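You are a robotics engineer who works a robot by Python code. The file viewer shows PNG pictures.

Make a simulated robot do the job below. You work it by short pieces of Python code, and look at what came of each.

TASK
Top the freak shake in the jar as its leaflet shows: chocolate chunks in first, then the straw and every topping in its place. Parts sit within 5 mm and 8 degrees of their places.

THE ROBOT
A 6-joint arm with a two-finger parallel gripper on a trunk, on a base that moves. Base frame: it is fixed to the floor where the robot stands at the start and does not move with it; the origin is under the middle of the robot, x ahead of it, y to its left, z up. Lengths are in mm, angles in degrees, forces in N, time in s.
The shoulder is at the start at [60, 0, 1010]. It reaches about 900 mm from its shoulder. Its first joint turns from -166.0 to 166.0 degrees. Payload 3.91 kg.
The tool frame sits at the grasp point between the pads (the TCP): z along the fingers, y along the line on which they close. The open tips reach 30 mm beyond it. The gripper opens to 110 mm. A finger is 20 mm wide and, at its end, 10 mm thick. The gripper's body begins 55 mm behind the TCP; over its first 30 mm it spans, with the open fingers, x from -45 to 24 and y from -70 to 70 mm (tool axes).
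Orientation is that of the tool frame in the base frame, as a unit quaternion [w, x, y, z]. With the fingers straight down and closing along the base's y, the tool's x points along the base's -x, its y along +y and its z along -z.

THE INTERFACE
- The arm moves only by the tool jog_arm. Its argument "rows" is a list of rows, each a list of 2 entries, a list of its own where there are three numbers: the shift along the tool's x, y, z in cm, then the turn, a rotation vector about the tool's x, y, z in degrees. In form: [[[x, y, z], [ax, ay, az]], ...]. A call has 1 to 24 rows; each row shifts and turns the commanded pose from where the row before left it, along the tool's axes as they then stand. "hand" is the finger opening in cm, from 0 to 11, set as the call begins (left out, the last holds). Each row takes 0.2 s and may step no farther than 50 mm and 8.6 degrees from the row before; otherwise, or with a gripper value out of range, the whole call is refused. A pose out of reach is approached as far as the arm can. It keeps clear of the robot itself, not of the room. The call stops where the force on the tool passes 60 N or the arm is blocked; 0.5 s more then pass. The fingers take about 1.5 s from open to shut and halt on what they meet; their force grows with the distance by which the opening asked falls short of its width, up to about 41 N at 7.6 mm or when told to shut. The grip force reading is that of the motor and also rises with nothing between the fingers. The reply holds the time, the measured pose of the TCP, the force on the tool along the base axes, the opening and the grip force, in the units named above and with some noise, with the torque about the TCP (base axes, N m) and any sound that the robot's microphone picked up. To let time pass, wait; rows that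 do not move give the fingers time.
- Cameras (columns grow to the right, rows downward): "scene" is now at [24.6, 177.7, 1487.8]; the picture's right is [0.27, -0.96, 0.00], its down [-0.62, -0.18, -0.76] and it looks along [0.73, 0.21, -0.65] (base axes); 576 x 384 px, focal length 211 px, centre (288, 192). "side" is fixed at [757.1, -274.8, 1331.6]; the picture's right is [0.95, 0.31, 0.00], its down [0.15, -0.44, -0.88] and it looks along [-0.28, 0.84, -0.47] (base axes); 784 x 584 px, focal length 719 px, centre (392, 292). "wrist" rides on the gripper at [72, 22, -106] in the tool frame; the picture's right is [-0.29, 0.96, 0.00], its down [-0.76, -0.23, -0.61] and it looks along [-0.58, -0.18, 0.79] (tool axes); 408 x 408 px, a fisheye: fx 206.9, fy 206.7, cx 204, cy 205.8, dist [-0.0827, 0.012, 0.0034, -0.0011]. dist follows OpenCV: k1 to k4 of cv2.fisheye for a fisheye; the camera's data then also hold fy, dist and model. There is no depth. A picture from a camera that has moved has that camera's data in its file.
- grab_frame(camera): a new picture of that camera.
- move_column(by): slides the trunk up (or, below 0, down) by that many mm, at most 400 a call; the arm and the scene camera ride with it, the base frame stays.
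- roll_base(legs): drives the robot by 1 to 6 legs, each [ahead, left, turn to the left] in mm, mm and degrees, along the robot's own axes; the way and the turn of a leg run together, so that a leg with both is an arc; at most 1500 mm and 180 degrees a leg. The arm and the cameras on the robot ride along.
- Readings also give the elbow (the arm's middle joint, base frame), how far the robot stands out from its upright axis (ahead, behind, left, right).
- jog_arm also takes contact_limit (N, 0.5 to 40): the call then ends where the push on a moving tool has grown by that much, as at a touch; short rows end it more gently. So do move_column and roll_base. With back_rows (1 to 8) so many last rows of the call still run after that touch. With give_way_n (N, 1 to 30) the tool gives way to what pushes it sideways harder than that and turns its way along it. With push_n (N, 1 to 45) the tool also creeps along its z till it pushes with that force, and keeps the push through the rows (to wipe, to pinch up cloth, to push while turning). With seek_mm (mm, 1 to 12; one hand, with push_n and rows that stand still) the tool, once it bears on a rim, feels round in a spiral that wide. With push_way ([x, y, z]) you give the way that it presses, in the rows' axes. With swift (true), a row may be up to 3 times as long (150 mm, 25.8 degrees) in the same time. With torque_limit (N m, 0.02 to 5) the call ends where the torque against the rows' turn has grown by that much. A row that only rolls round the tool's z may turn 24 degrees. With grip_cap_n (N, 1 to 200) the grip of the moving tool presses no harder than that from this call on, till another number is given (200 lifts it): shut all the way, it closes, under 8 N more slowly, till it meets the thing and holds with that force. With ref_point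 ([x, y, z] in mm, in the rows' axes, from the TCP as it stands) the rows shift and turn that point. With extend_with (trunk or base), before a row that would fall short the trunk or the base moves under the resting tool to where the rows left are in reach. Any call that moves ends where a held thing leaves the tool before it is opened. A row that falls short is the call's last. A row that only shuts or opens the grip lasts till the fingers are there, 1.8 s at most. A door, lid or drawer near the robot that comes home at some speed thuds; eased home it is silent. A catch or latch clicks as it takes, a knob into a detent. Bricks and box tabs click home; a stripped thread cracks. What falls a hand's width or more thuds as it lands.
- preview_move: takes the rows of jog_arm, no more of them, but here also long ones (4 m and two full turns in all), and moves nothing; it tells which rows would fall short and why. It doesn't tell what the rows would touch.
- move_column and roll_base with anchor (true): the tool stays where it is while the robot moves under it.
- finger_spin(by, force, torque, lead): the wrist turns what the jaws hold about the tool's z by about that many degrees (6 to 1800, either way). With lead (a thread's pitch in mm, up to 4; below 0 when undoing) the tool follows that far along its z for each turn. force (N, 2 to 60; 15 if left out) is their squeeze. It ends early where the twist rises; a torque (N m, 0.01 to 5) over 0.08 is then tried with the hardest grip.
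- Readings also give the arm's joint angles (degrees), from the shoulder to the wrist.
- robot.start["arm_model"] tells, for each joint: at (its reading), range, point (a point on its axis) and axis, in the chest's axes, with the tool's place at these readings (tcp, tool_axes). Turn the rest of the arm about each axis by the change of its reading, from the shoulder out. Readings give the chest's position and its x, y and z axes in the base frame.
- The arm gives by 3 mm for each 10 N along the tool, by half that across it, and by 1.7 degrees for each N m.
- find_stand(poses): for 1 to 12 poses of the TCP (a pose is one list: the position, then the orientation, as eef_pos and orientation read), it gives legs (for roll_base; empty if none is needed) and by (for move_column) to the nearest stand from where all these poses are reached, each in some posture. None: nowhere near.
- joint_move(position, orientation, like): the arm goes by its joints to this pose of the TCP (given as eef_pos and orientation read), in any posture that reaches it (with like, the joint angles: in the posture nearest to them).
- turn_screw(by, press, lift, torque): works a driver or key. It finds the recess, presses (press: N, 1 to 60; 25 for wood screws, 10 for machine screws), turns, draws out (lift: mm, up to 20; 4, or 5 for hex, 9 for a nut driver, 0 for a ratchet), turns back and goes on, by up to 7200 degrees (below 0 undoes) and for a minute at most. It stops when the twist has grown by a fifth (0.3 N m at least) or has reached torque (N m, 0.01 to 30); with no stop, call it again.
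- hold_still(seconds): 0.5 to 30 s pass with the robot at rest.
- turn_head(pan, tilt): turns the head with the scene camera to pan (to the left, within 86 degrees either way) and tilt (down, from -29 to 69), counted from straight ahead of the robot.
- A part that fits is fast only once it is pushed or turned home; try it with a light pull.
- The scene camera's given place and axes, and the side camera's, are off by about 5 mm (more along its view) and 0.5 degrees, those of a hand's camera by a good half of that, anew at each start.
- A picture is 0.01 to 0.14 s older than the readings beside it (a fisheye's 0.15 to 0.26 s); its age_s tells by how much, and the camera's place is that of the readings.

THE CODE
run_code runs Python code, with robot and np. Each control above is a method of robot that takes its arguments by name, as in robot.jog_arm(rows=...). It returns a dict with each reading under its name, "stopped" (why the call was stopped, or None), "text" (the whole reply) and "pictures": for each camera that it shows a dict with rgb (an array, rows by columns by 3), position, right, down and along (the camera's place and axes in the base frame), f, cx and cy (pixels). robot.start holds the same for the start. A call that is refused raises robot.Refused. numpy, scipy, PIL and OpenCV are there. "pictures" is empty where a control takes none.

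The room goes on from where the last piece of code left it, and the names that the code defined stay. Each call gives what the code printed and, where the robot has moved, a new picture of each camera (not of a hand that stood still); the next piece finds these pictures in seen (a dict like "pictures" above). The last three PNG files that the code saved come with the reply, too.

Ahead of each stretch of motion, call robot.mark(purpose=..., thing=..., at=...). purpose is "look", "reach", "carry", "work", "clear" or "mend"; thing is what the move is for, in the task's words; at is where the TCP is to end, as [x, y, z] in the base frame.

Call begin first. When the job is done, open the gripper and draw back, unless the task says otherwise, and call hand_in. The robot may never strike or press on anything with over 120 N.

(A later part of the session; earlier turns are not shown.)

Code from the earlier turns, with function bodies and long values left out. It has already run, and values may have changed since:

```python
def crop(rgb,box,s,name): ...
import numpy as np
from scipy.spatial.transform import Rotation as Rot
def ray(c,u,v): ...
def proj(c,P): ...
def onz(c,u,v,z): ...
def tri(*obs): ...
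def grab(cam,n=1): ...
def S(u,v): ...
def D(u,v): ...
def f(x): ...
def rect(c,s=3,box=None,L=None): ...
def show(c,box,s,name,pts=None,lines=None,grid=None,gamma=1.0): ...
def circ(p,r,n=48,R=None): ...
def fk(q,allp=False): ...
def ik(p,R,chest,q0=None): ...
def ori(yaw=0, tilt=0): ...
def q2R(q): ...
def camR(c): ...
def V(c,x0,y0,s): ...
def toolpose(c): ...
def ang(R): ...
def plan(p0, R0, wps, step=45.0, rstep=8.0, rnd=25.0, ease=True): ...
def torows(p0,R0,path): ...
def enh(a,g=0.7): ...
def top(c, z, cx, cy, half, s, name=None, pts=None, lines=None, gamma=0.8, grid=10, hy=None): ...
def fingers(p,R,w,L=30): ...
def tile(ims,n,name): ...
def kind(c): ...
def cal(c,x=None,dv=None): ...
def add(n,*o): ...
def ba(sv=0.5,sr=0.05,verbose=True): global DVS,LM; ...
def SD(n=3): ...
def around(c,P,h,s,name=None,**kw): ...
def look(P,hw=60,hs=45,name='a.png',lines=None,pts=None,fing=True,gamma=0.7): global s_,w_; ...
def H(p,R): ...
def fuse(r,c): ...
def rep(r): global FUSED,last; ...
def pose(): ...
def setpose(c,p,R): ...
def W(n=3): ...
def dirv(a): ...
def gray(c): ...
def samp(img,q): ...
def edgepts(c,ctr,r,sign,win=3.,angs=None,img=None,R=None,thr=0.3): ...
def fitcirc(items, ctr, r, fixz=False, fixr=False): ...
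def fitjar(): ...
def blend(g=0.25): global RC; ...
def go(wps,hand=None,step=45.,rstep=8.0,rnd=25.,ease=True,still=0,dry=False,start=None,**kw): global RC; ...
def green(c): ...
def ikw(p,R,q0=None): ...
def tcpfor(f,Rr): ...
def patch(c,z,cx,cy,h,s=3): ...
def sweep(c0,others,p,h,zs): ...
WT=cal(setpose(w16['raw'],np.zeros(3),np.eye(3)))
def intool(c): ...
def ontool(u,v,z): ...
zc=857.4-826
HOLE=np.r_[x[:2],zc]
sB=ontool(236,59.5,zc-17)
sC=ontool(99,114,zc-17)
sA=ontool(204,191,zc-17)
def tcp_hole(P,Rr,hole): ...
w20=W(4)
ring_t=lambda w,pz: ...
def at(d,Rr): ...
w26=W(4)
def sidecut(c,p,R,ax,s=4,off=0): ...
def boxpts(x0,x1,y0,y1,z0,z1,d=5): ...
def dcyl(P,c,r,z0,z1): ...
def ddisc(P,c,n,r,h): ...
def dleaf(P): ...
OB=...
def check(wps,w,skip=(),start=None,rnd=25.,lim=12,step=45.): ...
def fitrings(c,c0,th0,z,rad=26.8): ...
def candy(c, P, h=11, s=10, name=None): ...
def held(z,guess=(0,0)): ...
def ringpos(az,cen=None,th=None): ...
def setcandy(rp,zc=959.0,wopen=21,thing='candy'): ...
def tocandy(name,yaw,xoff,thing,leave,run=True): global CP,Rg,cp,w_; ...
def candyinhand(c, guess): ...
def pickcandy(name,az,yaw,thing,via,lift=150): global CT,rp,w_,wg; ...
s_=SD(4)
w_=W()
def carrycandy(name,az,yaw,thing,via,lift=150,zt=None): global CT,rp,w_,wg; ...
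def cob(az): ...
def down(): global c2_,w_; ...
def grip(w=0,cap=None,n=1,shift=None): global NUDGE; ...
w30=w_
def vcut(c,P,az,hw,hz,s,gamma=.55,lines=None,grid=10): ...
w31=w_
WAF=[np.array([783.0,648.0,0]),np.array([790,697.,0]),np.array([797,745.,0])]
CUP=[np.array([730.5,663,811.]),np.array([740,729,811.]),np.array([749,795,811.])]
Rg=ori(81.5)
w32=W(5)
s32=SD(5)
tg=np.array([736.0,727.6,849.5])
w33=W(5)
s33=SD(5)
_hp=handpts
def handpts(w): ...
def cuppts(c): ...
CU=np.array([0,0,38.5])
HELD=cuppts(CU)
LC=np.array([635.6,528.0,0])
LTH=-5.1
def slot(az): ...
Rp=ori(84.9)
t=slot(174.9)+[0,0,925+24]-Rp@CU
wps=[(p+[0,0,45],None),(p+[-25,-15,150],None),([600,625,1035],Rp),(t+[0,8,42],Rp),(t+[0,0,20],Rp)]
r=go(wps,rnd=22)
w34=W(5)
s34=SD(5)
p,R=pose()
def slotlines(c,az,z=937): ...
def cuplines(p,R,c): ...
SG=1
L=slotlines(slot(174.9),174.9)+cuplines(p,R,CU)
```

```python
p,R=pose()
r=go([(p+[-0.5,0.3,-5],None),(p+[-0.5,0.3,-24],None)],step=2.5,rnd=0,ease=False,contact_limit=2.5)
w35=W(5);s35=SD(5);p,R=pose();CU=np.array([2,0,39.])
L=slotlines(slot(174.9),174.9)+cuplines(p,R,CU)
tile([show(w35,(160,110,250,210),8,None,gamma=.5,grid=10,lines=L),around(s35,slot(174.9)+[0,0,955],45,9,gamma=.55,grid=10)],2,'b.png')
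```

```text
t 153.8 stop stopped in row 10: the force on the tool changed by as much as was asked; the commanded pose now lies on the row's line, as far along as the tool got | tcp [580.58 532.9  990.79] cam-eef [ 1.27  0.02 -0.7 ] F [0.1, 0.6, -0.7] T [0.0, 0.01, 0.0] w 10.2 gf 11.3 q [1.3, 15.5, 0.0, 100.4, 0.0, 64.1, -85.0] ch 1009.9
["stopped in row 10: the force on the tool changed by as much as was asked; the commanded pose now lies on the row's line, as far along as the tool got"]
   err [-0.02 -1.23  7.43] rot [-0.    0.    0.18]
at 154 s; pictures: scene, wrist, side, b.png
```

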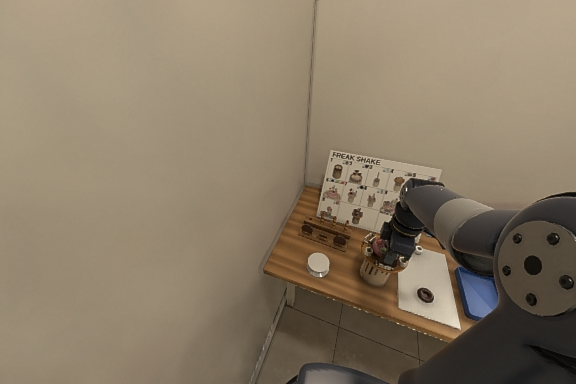

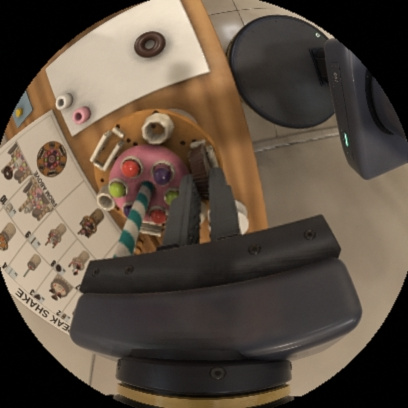

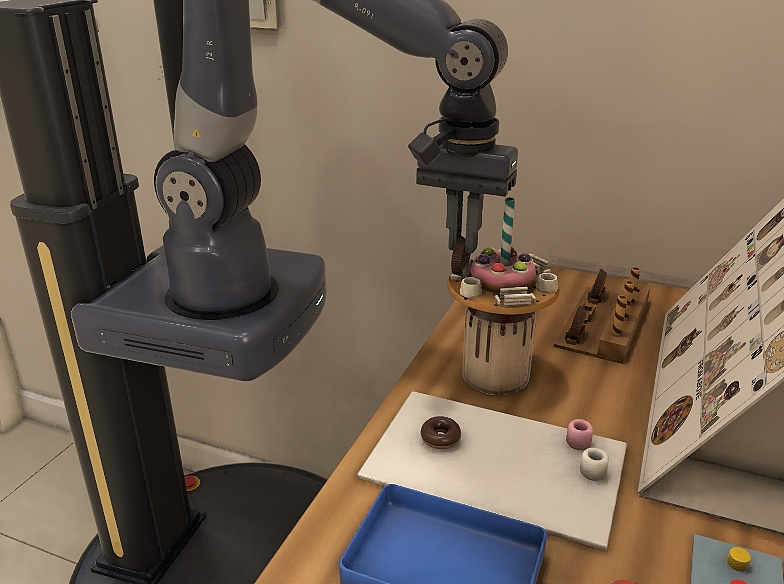

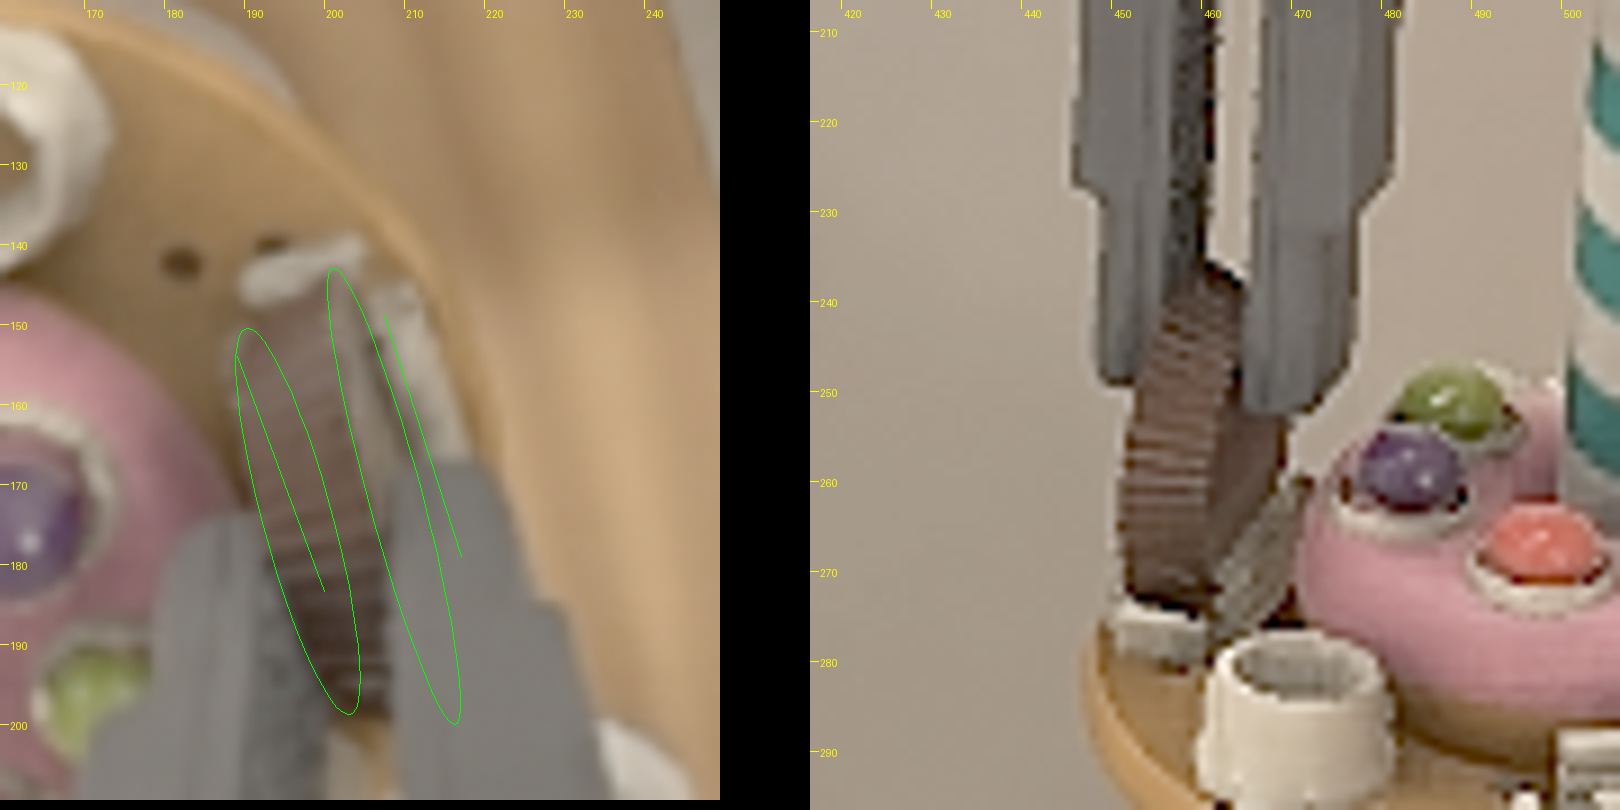

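```python
robot.mark(purpose='clear',thing='chocolate cup',at=[581,545,1030])
r=grip(19);HELD=None
q=slot(174.9)+[0,0,949];OB['s175']=(lambda q:lambda P:ddisc(P,q,dirv(174.9),24,5.5))(q)
w36=W(5);s36=SD(5);p,R=pose()
L=slotlines(slot(174.9),174.9)+cuplines(q,ori(84.9),[0,0,0])
tile([show(w36,(160,110,250,210),8,None,gamma=.5,grid=10,lines=L),around(s36,slot(174.9)+[0,0,955],45,9,gamma=.55,grid=10,lines=L[2:])],2,'b.png')
Rg=ori(81.5);tg=np.array([745.7,794.3,849.5])
wps=[(p+[0,0,32],None),(p+[8,70,45],None),(tg+[-25,-20,110],Rg),(tg+[0,0,24],Rg)]
check(wps+[(tg,Rg)],22,rnd=20)
robot.mark(purpose='reach',thing='chocolate cup',at=list(tg))
r=go(wps,rnd=20)
w37=W(5);s37=SD(5)
tile([top(w37,811,755,780,45,8,hy=55,gamma=.55,pts=[tg]),around(s37,slot(174.9)+[0,0,955],45,9,gamma=.55,grid=10,lines=L[2:])],2,'a.png')
```

```text
t 154.4 stop None | tcp [580.74 533.41 990.49] cam-eef [ 0.48  1.02 -0.35] F [-0.4, 0.6, -0.1] T [0.0, 0.01, 0.02] w 19.3 gf 0.0 q [1.2, 15.5, 0.0, 100.2, 0.0, 64.2, -84.9] ch 1009.9
['mean force: [-0.38, -0.05, -0.2]']
clearance {('fing', 'donut'): (11.6, 0.0), ('fing', 'c205'): (9.2, 0.0), ('fing', 'c145'): (7.9, 0.0), ('fing', 's175'): (5.3, 0.0), ('fing', 'cup2'): (1.9, 0.91)} rows 11
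t 157.7 stop None | tcp [744.41 793.66 870.68] cam-eef [0.02 0.88 0.61] F [0.3, -0.7, 0.6] T [0.03, -0.04, 0.02] w 19.3 gf 0.0 q [-25.4, 56.2, 0.0, 57.0, -0.3, 67.0, -55.0] ch 1009.4
   err [-1.29 -0.64 -2.82] rot [-0.39  0.09  0.24]
at 158 s; pictures: scene, wrist, side, b.png, a.png
```

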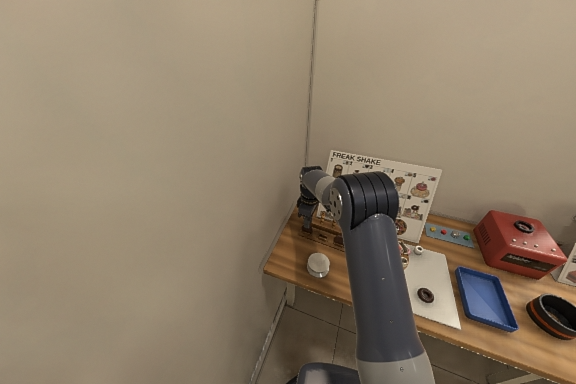

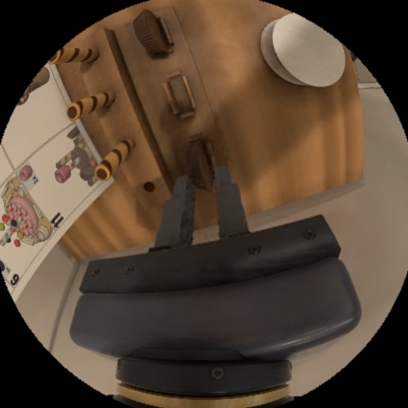

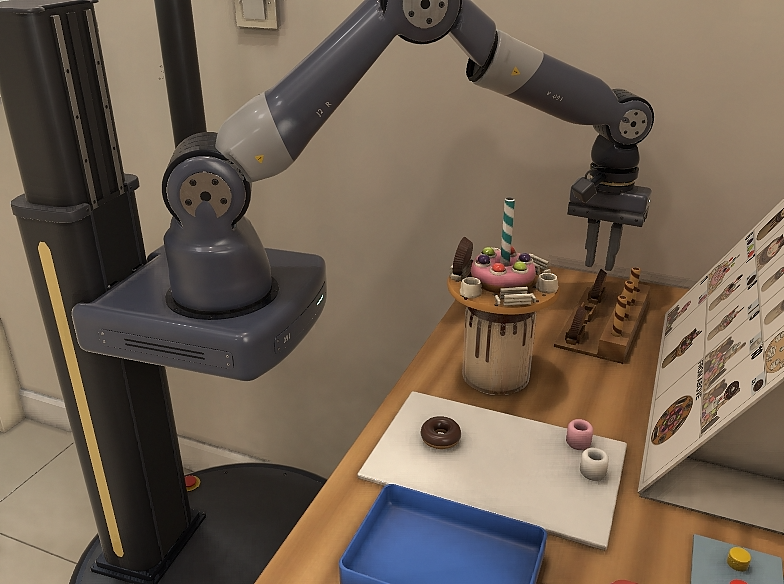

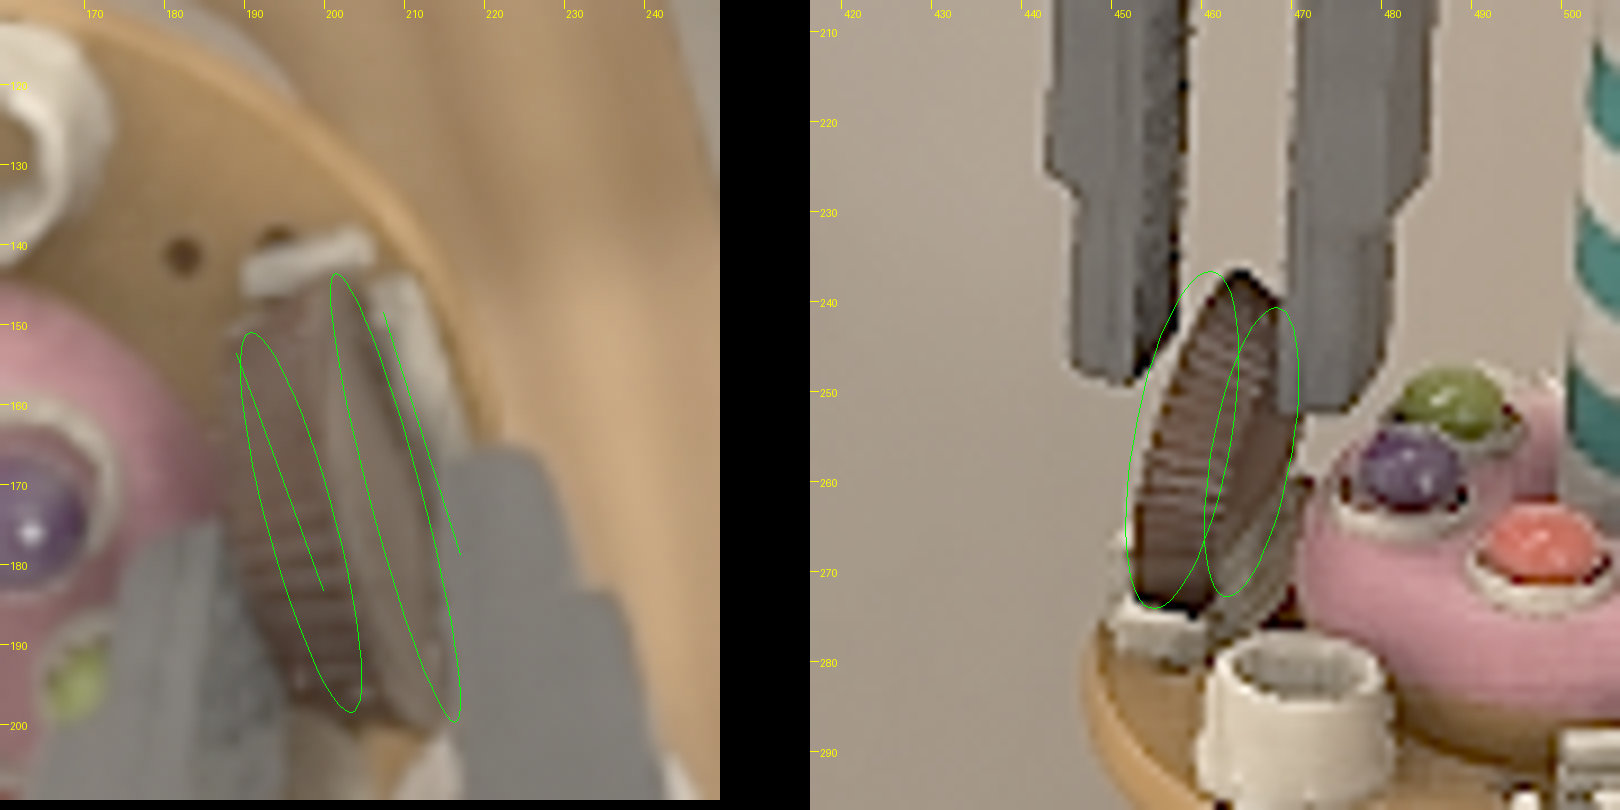

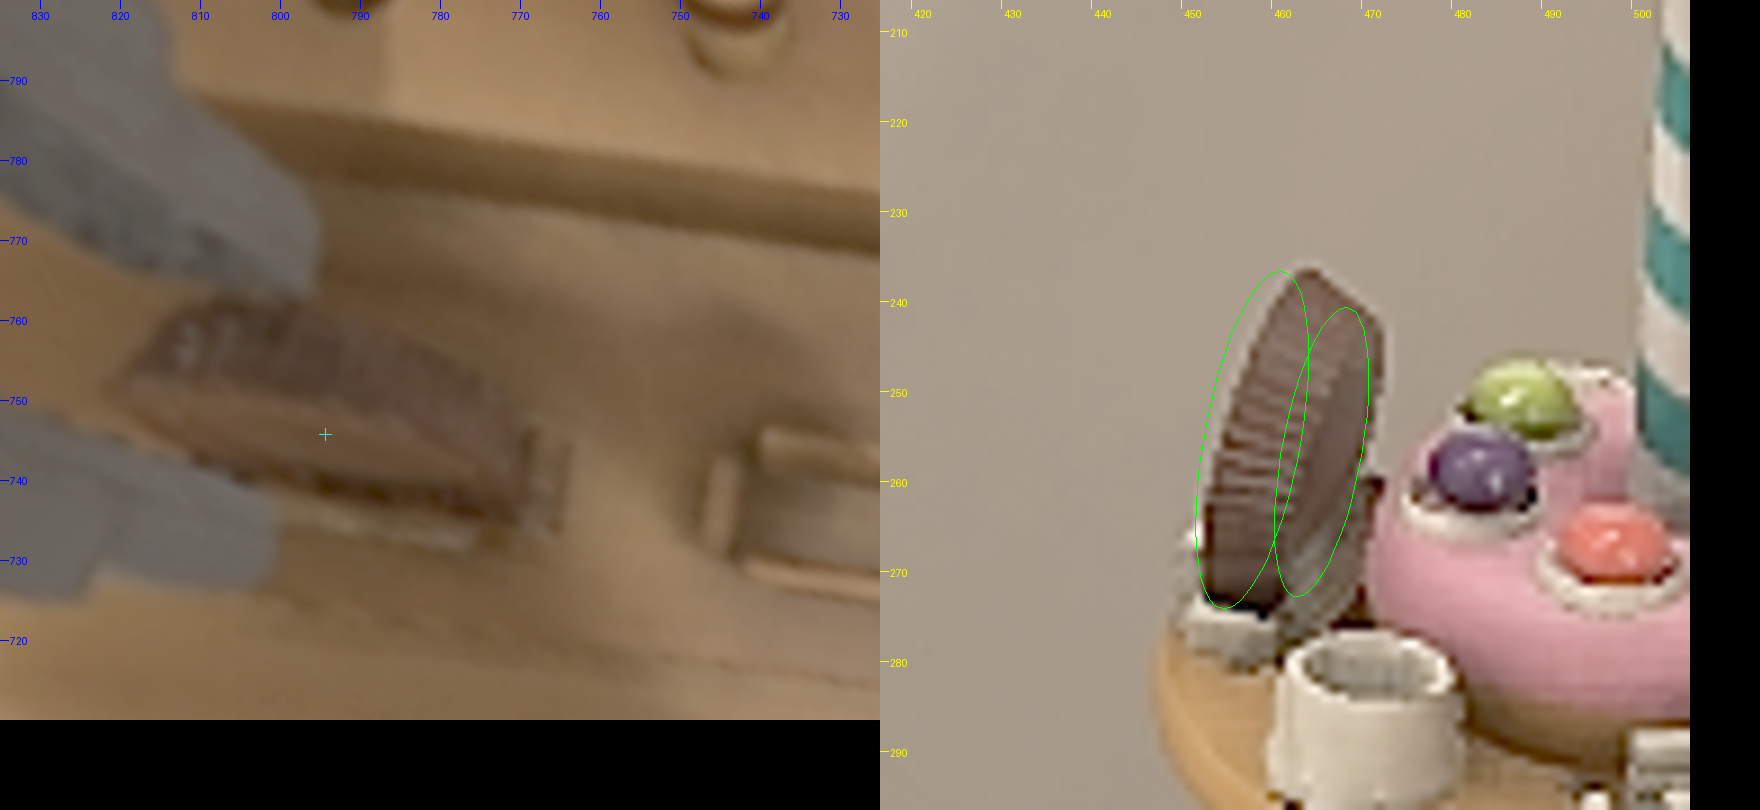

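```python
tg=np.array([746.2,794.6,849.5])
r=go([(tg,Rg)],step=9,hand=30)
r=grip(0,cap=14);assert 9<r['grip_width']<11.5
p,R=pose();del OB['cup2']
CU=np.array([0,0,p[2]-810.6]);HELD=cuppts(CU)
Rp=ori(-35.1);t=slot(54.9)+[0,0,925+24]-Rp@CU
robot.mark(purpose='carry',thing='chocolate cup',at=list(t))
wps=[(p+[0,0,40],None),(p+[-20,-50,130],ori(45)),(t+[18,40,50],ori(-25)),(t+[2,4,36],Rp),(t+[0,0,20],Rp)]
check(wps,10.2,rnd=22)
r=go(wps,rnd=22,rstep=8.3)
def cupview(az):
    global w_,s_
    w_=W(5);s_=SD(5);p,R=pose()
    L=slotlines(slot(az),az)+cuplines(p,R,CU)
    tile([show(w_,(160,110,250,210),8,None,gamma=.5,grid=10,lines=L),around(s_,slot(az)+[0,0,955],45,9,gamma=.55,grid=10,lines=L)],2,'b.png')
    c=(slot(az)+LC)/2
    top(w_,937,c[0],c[1],60,8,'a.png',gamma=.55,lines=sum([slotlines(slot(a),a) for a in(54.9,174.9,294.9)],[])+[circ(LC+54.9*dirv(a)+[0,0,937],10) for a in(-5.1,114.9,234.9)],hy=70)
cupview(54.9)
```

```text
t 158.8 stop None | tcp [746.84 793.82 850.44] cam-eef [-0.2  -0.61  1.45] F [0.3, -0.4, -0.3] T [0.0, 0.01, -0.04] w 30.6 gf 0.0 q [-25.4, 58.1, 0.0, 57.1, -0.4, 64.7, -54.6] ch 1009.4
   err [ 0.64 -0.78  0.94] rot [-0.34 -0.12 -0.16]
t 160.6 stop None | tcp [747.14 794.37 850.24] cam-eef [-0.54  1.24  1.13] F [-0.4, -0.4, -0.5] T [0.03, 0.05, 0.04] w 10.2 gf 19.1 q [-25.3, 58.2, 0.0, 56.9, -0.2, 64.9, -54.8] ch 1009.4
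['mean force: [-0.26, 0.1, 0.0]']
clearance {('fing', 'tray'): (4.0, 0.0), ('fing', 'lid'): (3.0, 0.99), ('fing', 'donut'): (11.1, 0.99)} rows 17
t 165.2 stop None | tcp [ 667.08  573.62 1008.17] cam-eef [-0.73  1.05  0.58] F [0.4, 1.2, -0.3] T [-0.03, 0.02, 0.01] w 10.2 gf 19.6 q [-4.0, 26.8, 0.0, 81.7, 0.0, 71.5, 40.2] ch 1009.4
   err [-0.09  0.7  -0.47] rot [ 0.03  0.11 -0.04]
at 165 s; pictures: scene, wrist, side, b.png, a.png
```

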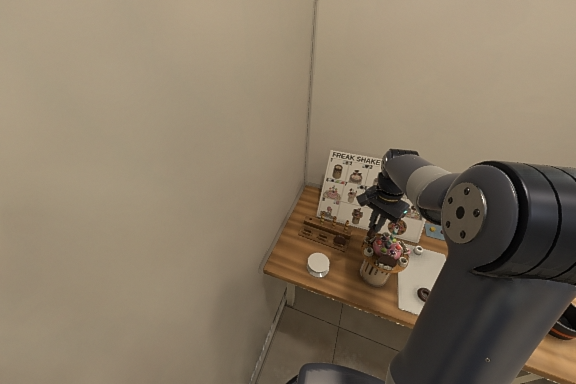

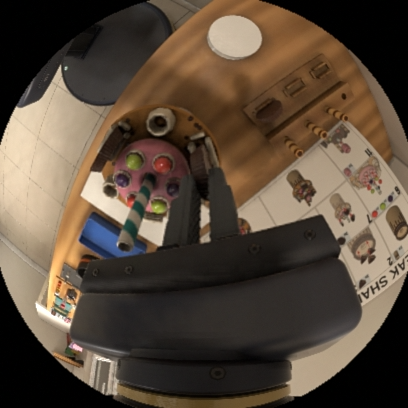

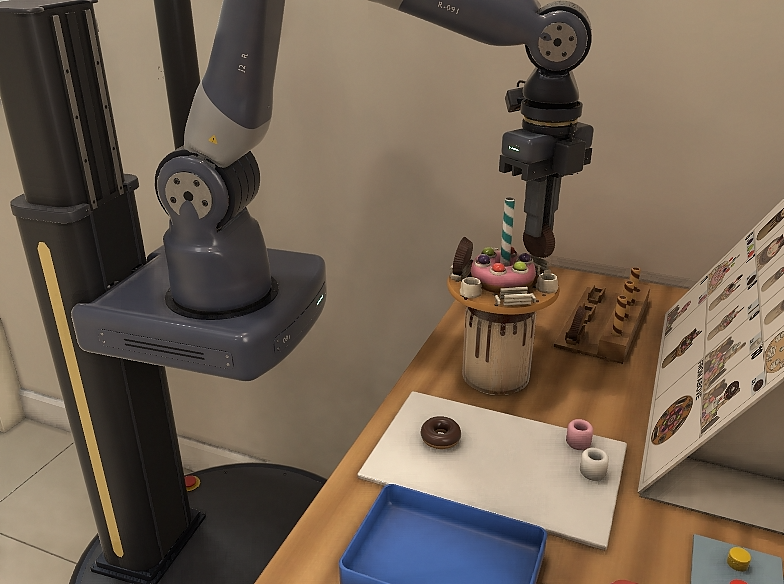

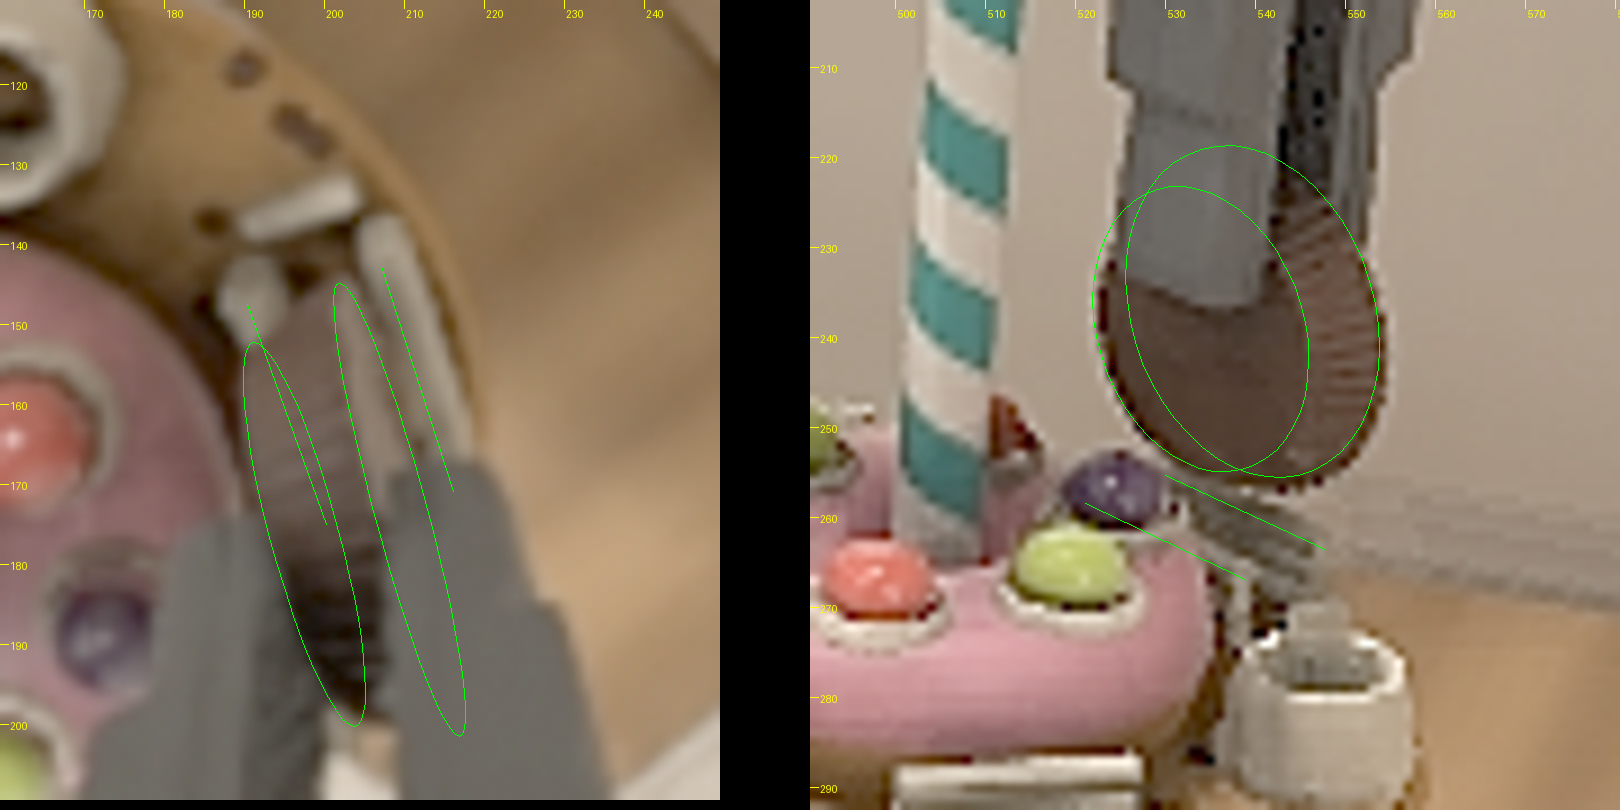

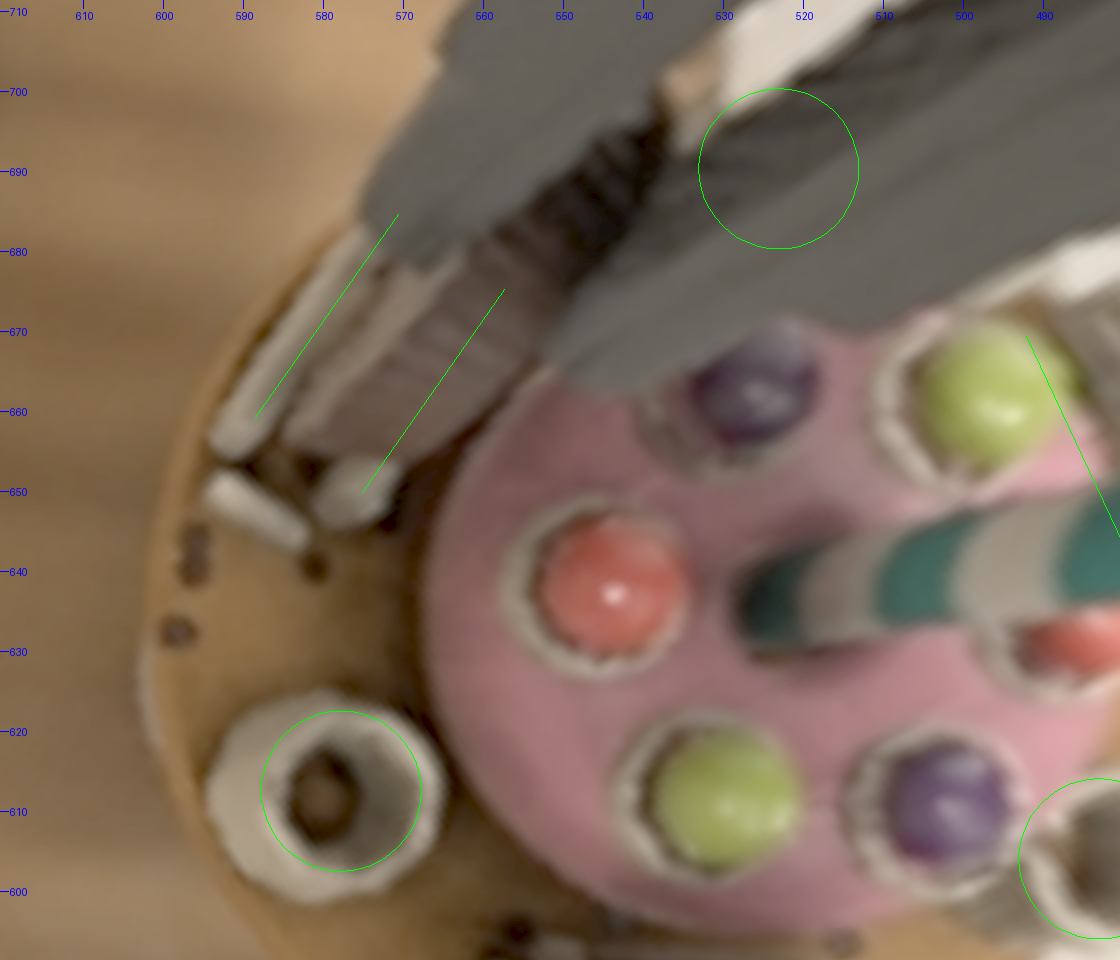

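```python
W15=V(WT,90,0,4)
chips_t=np.array([onz(*W15(*q),zc-0.5) for q in [(400,141),(327,161),(376,213),(305,253),(144,319),(713,330),(718,375),(724,398),(636,399),(704,451),(577,552),(658,557),(161,543),(144,576),(240,644),(333,661),(423,657)]])
# lid frame: origin at the hole, x toward the gripped socket, z up
cen=(np.r_[HOLE[:2],0]+np.r_[((sA+sB+sC)/3)[:2],0])/2
a0=np.radians(178.5);ex=np.array([np.cos(a0),np.sin(a0),0]);ey=np.array([np.sin(a0),-np.cos(a0),0])
tolid=lambda P:np.stack([(np.atleast_2d(P)-cen)@ex,(np.atleast_2d(P)-cen)@ey],1)
CHIP=tolid(chips_t)
for nm,q,hh in[('front outer',[(130,197),(310,115)],12),('front inner',[(163,274),(346,196)],12),('left inner',[(650,447),(605,618)],12),('left outer',[(746,480),(695,637)],12),('right inner',[(127,622),(262,718)],12),('right outer',[(88,690),(207,776)],12)]:
    P=tolid(np.array([onz(*W15(*a),zc-hh) for a in q]));m=P.mean(0);print(nm,P.ravel(),'r',np.linalg.norm(m).round(1),'az',np.degrees(np.arctan2(m[1],m[0])).round(1))
print(tolid(np.array([sA,sB,sC])))
def fitlid(c,x0=None,z=925.3,show_=False):
    from scipy.optimize import minimize
    g=np.log(gray(c)+8);A_=np.linspace(0,2*np.pi,10,endpoint=False);U=np.stack([np.cos(A_),np.sin(A_),0*A_],1)
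    def pts(x):
        th=np.radians(x[2]);return np.c_[CHIP@np.array([[np.cos(th),np.sin(th)],[-np.sin(th),np.cos(th)]])+x[:2],np.full(len(CHIP),z)]
    def sc(x,per=False):
        C=pts(x);f=lambda r:samp(g,proj(c,(C[:,None]+U*r).reshape(-1,3)).reshape(len(C),10,2))
        s=np.clip(np.median(f(3.3),1)-f(0.9).mean(1),0,0.7);return s if per else -s.sum()
    x0=np.array([LC[0],LC[1],LTH]) if x0 is None else np.array(x0,float)
    x=min((x0+[i,j,k] for i in np.arange(-3,3.1,1) for j in np.arange(-3,3.1,1) for k in np.arange(-4,4.1,1)),key=sc)
    r=minimize(sc,x,method='Nelder-Mead',options=dict(initial_simplex=[x,x+[.5,0,0],x+[0,.5,0],x+[0,0,.5]],xatol=.02))
    print('lid',r.x,'chips seen',int((sc(r.x,True)>0.25).sum()));return r.x,pts(r.x)
w38=w_
for c in(w20,w26,w30,w31,w34,w35,w36,w38): x,P_=fitlid(c)
top(w38,925.3,636,540,75,6,'a.png',gamma=.55,pts=P_)
```

```text
front outer [-62.84 -15.08 -63.06  15.7 ] r 63.0 az 179.7
front inner [-46.08 -14.92 -46.05  15.84] r 46.1 az 179.4
left inner [ 9.02 46.93 36.71 32.07] r 45.6 az 59.9
left outer [18.11 61.67 44.58 46.82] r 62.6 az 60.0
right inner [  8.87 -47.07  36.14 -31.66] r 45.3 az -60.2
right outer [ 18.01 -61.87  44.06 -47.9 ] r 63.1 az -60.5
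[[ 54.59  -0.1 ]
 [-27.3   46.4 ]
 [-26.82 -45.77]]
lid [636.44 528.01  -5.03] chips seen 15
lid [638.88 529.8   -1.97] chips seen 2
lid [635.71 531.27  -5.1 ] chips seen 7
lid [635.95 530.89  -5.17] chips seen 8
lid [634.82 528.78  -5.18] chips seen 6
lid [636.35 528.81  -6.56] chips seen 5
lid [633.9  528.54  -3.67] chips seen 4
lid [634.8  529.17  -4.69] chips seen 10
at 165 s; pictures: a.png
```

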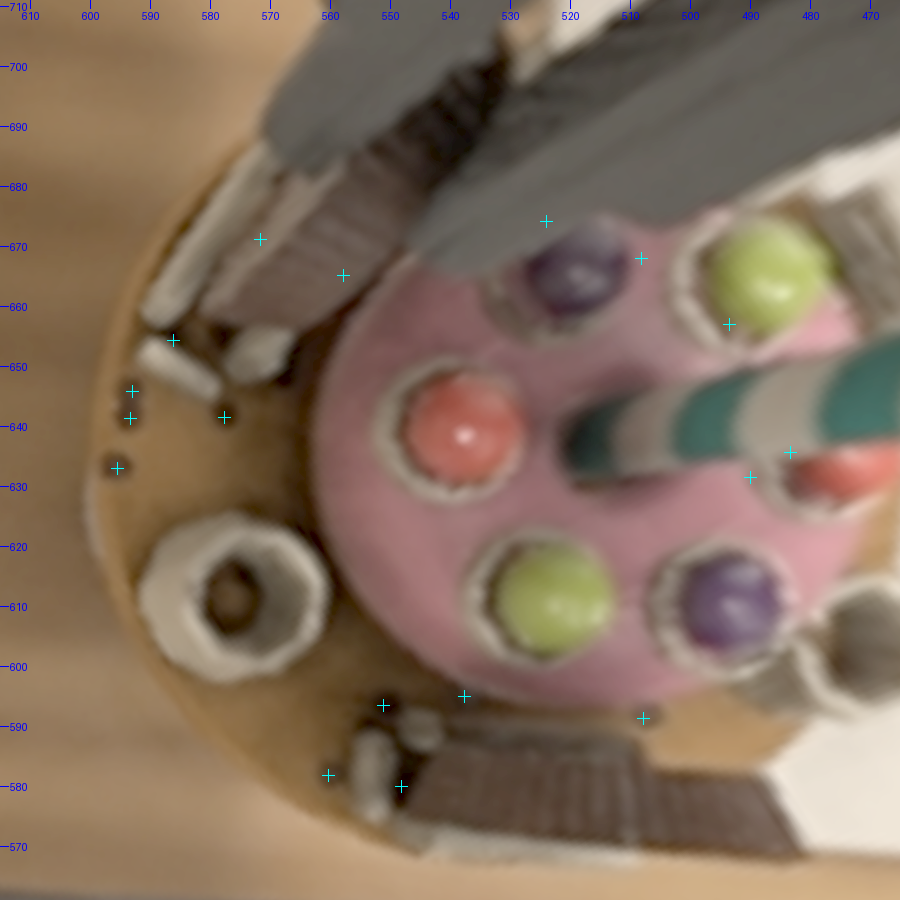

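```python
p,R=pose()
r=go([(p+[-1.0,0.4,-5],None),(np.r_[(p+[-1.0,0.4,0])[:2],990.3],None)],step=2.5,rnd=0,ease=False,contact_limit=2.5)
cupview(54.9)
```

```text
t 167.1 stop None | tcp [665.36 574.9  992.04] cam-eef [-0.14  0.01 -0.86] F [1.0, 0.2, 0.2] T [0.02, -0.01, 0.03] w 10.2 gf 19.2 q [-4.1, 27.6, 0.0, 83.5, 0.0, 68.9, 40.4] ch 1009.4
   err [-0.72  0.89  1.74] rot [ 0.    0.02 -0.01]
at 167 s; pictures: scene, wrist, side, b.png, a.png
```

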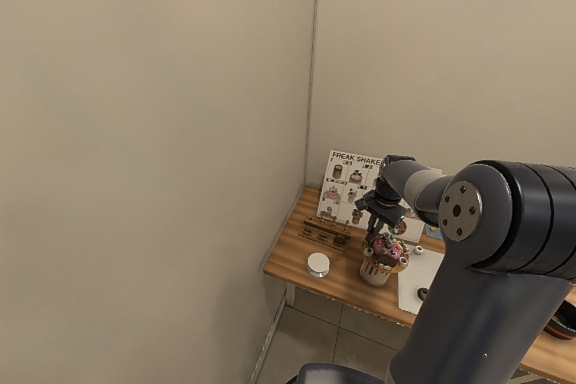

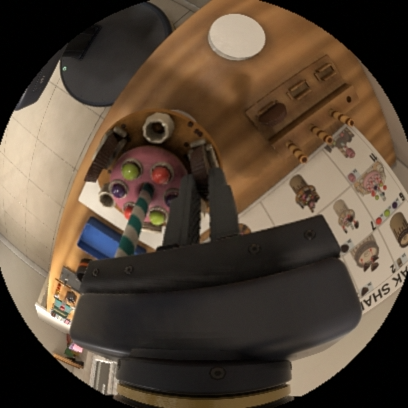

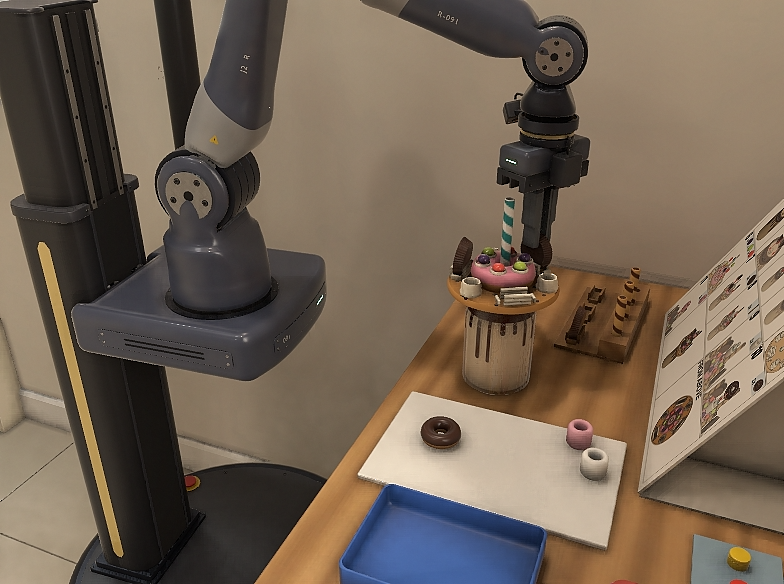

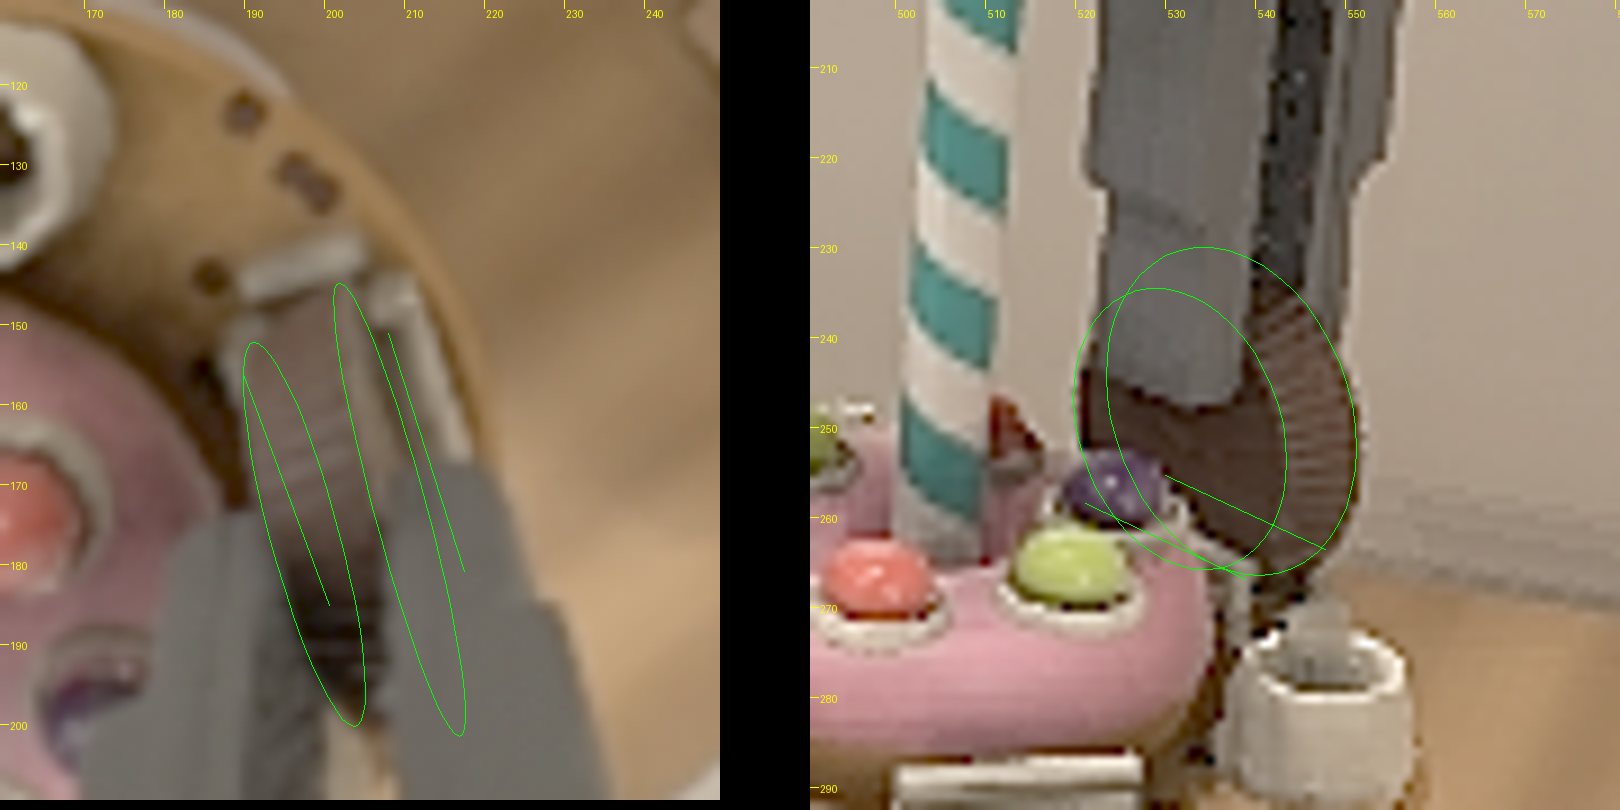

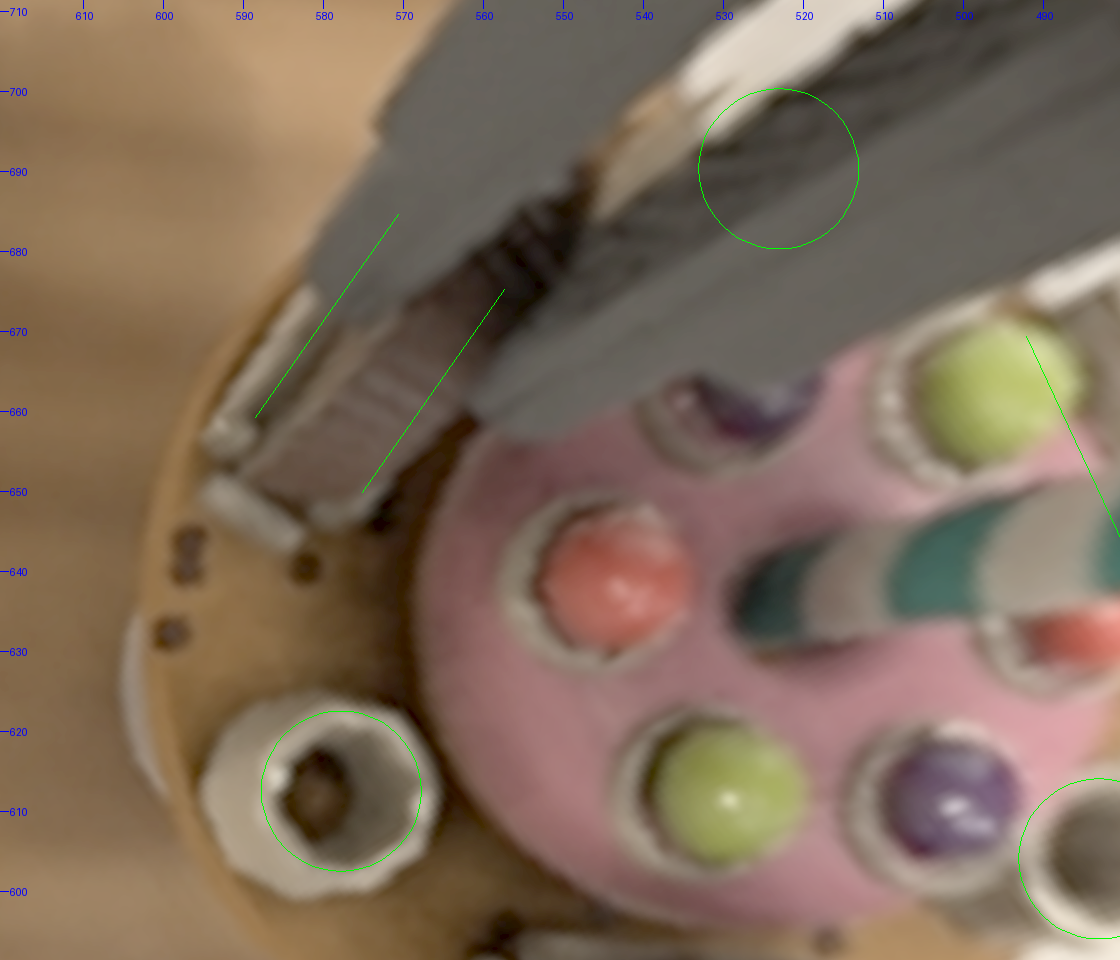

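```python
robot.mark(purpose='clear',thing='chocolate cup',at=[668,578,1025])
r=grip(19);HELD=None
q=slot(54.9)+[0,0,949];OB['s55']=(lambda q:lambda P:ddisc(P,q,dirv(54.9),24,5.5))(q)
p,R=pose()
Rg=ori(-98.5);tg=np.array([726.8,661.7,849.5])
wps=[(p+[0,0,32],None),(p+[35,50,38],ori(-60)),(tg+[0,3,85],Rg),(tg+[0,0,26],Rg)]
check(wps+[(tg,Rg)],22,rnd=20)
robot.mark(purpose='reach',thing='chocolate cup',at=list(tg))
r=go(wps,rnd=20,rstep=8.3)
w39=W(5);s39=SD(5);p,R=pose()
tile([top(w39,811,735,680,45,8,hy=55,gamma=.55,pts=[tg]),around(s39,LC+[0,0,955],62,6,gamma=.55,grid=10,lines=cuplines(q,ori(-35.1),[0,0,0]))],2,'a.png')
```

```text
t 167.7 stop None | tcp [665.99 573.74 990.46] cam-eef [-0.7  -0.2  -0.46] F [0.6, -1.0, -0.5] T [-0.01, -0.03, 0.0] w 19.5 gf 0.1 q [-4.0, 27.7, 0.0, 83.5, 0.0, 68.9, 40.3] ch 1009.4
['mean force: [0.04, -0.24, -0.14]']
clearance {('fing', 'donut'): (11.4, 0.0), ('fing', 'c25'): (9.4, 0.0), ('fing', 'c85'): (8.8, 0.0), ('fing', 's55'): (5.0, 0.03), ('fing', 'cup0'): (2.0, 0.99)} rows 12
t 170.5 stop None | tcp [726.74 663.03 876.84] cam-eef [0.47 0.1  0.12] F [-0.7, -0.5, 0.3] T [-0.01, 0.01, 0.0] w 19.5 gf 0.1 q [-13.2, 47.0, 0.0, 73.7, -0.1, 59.1, 113.2] ch 1009.4
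   err [-0.06  1.33  1.34] rot [-0.07 -0.08 -0.27]
at 170 s; pictures: scene, wrist, side, a.png
```

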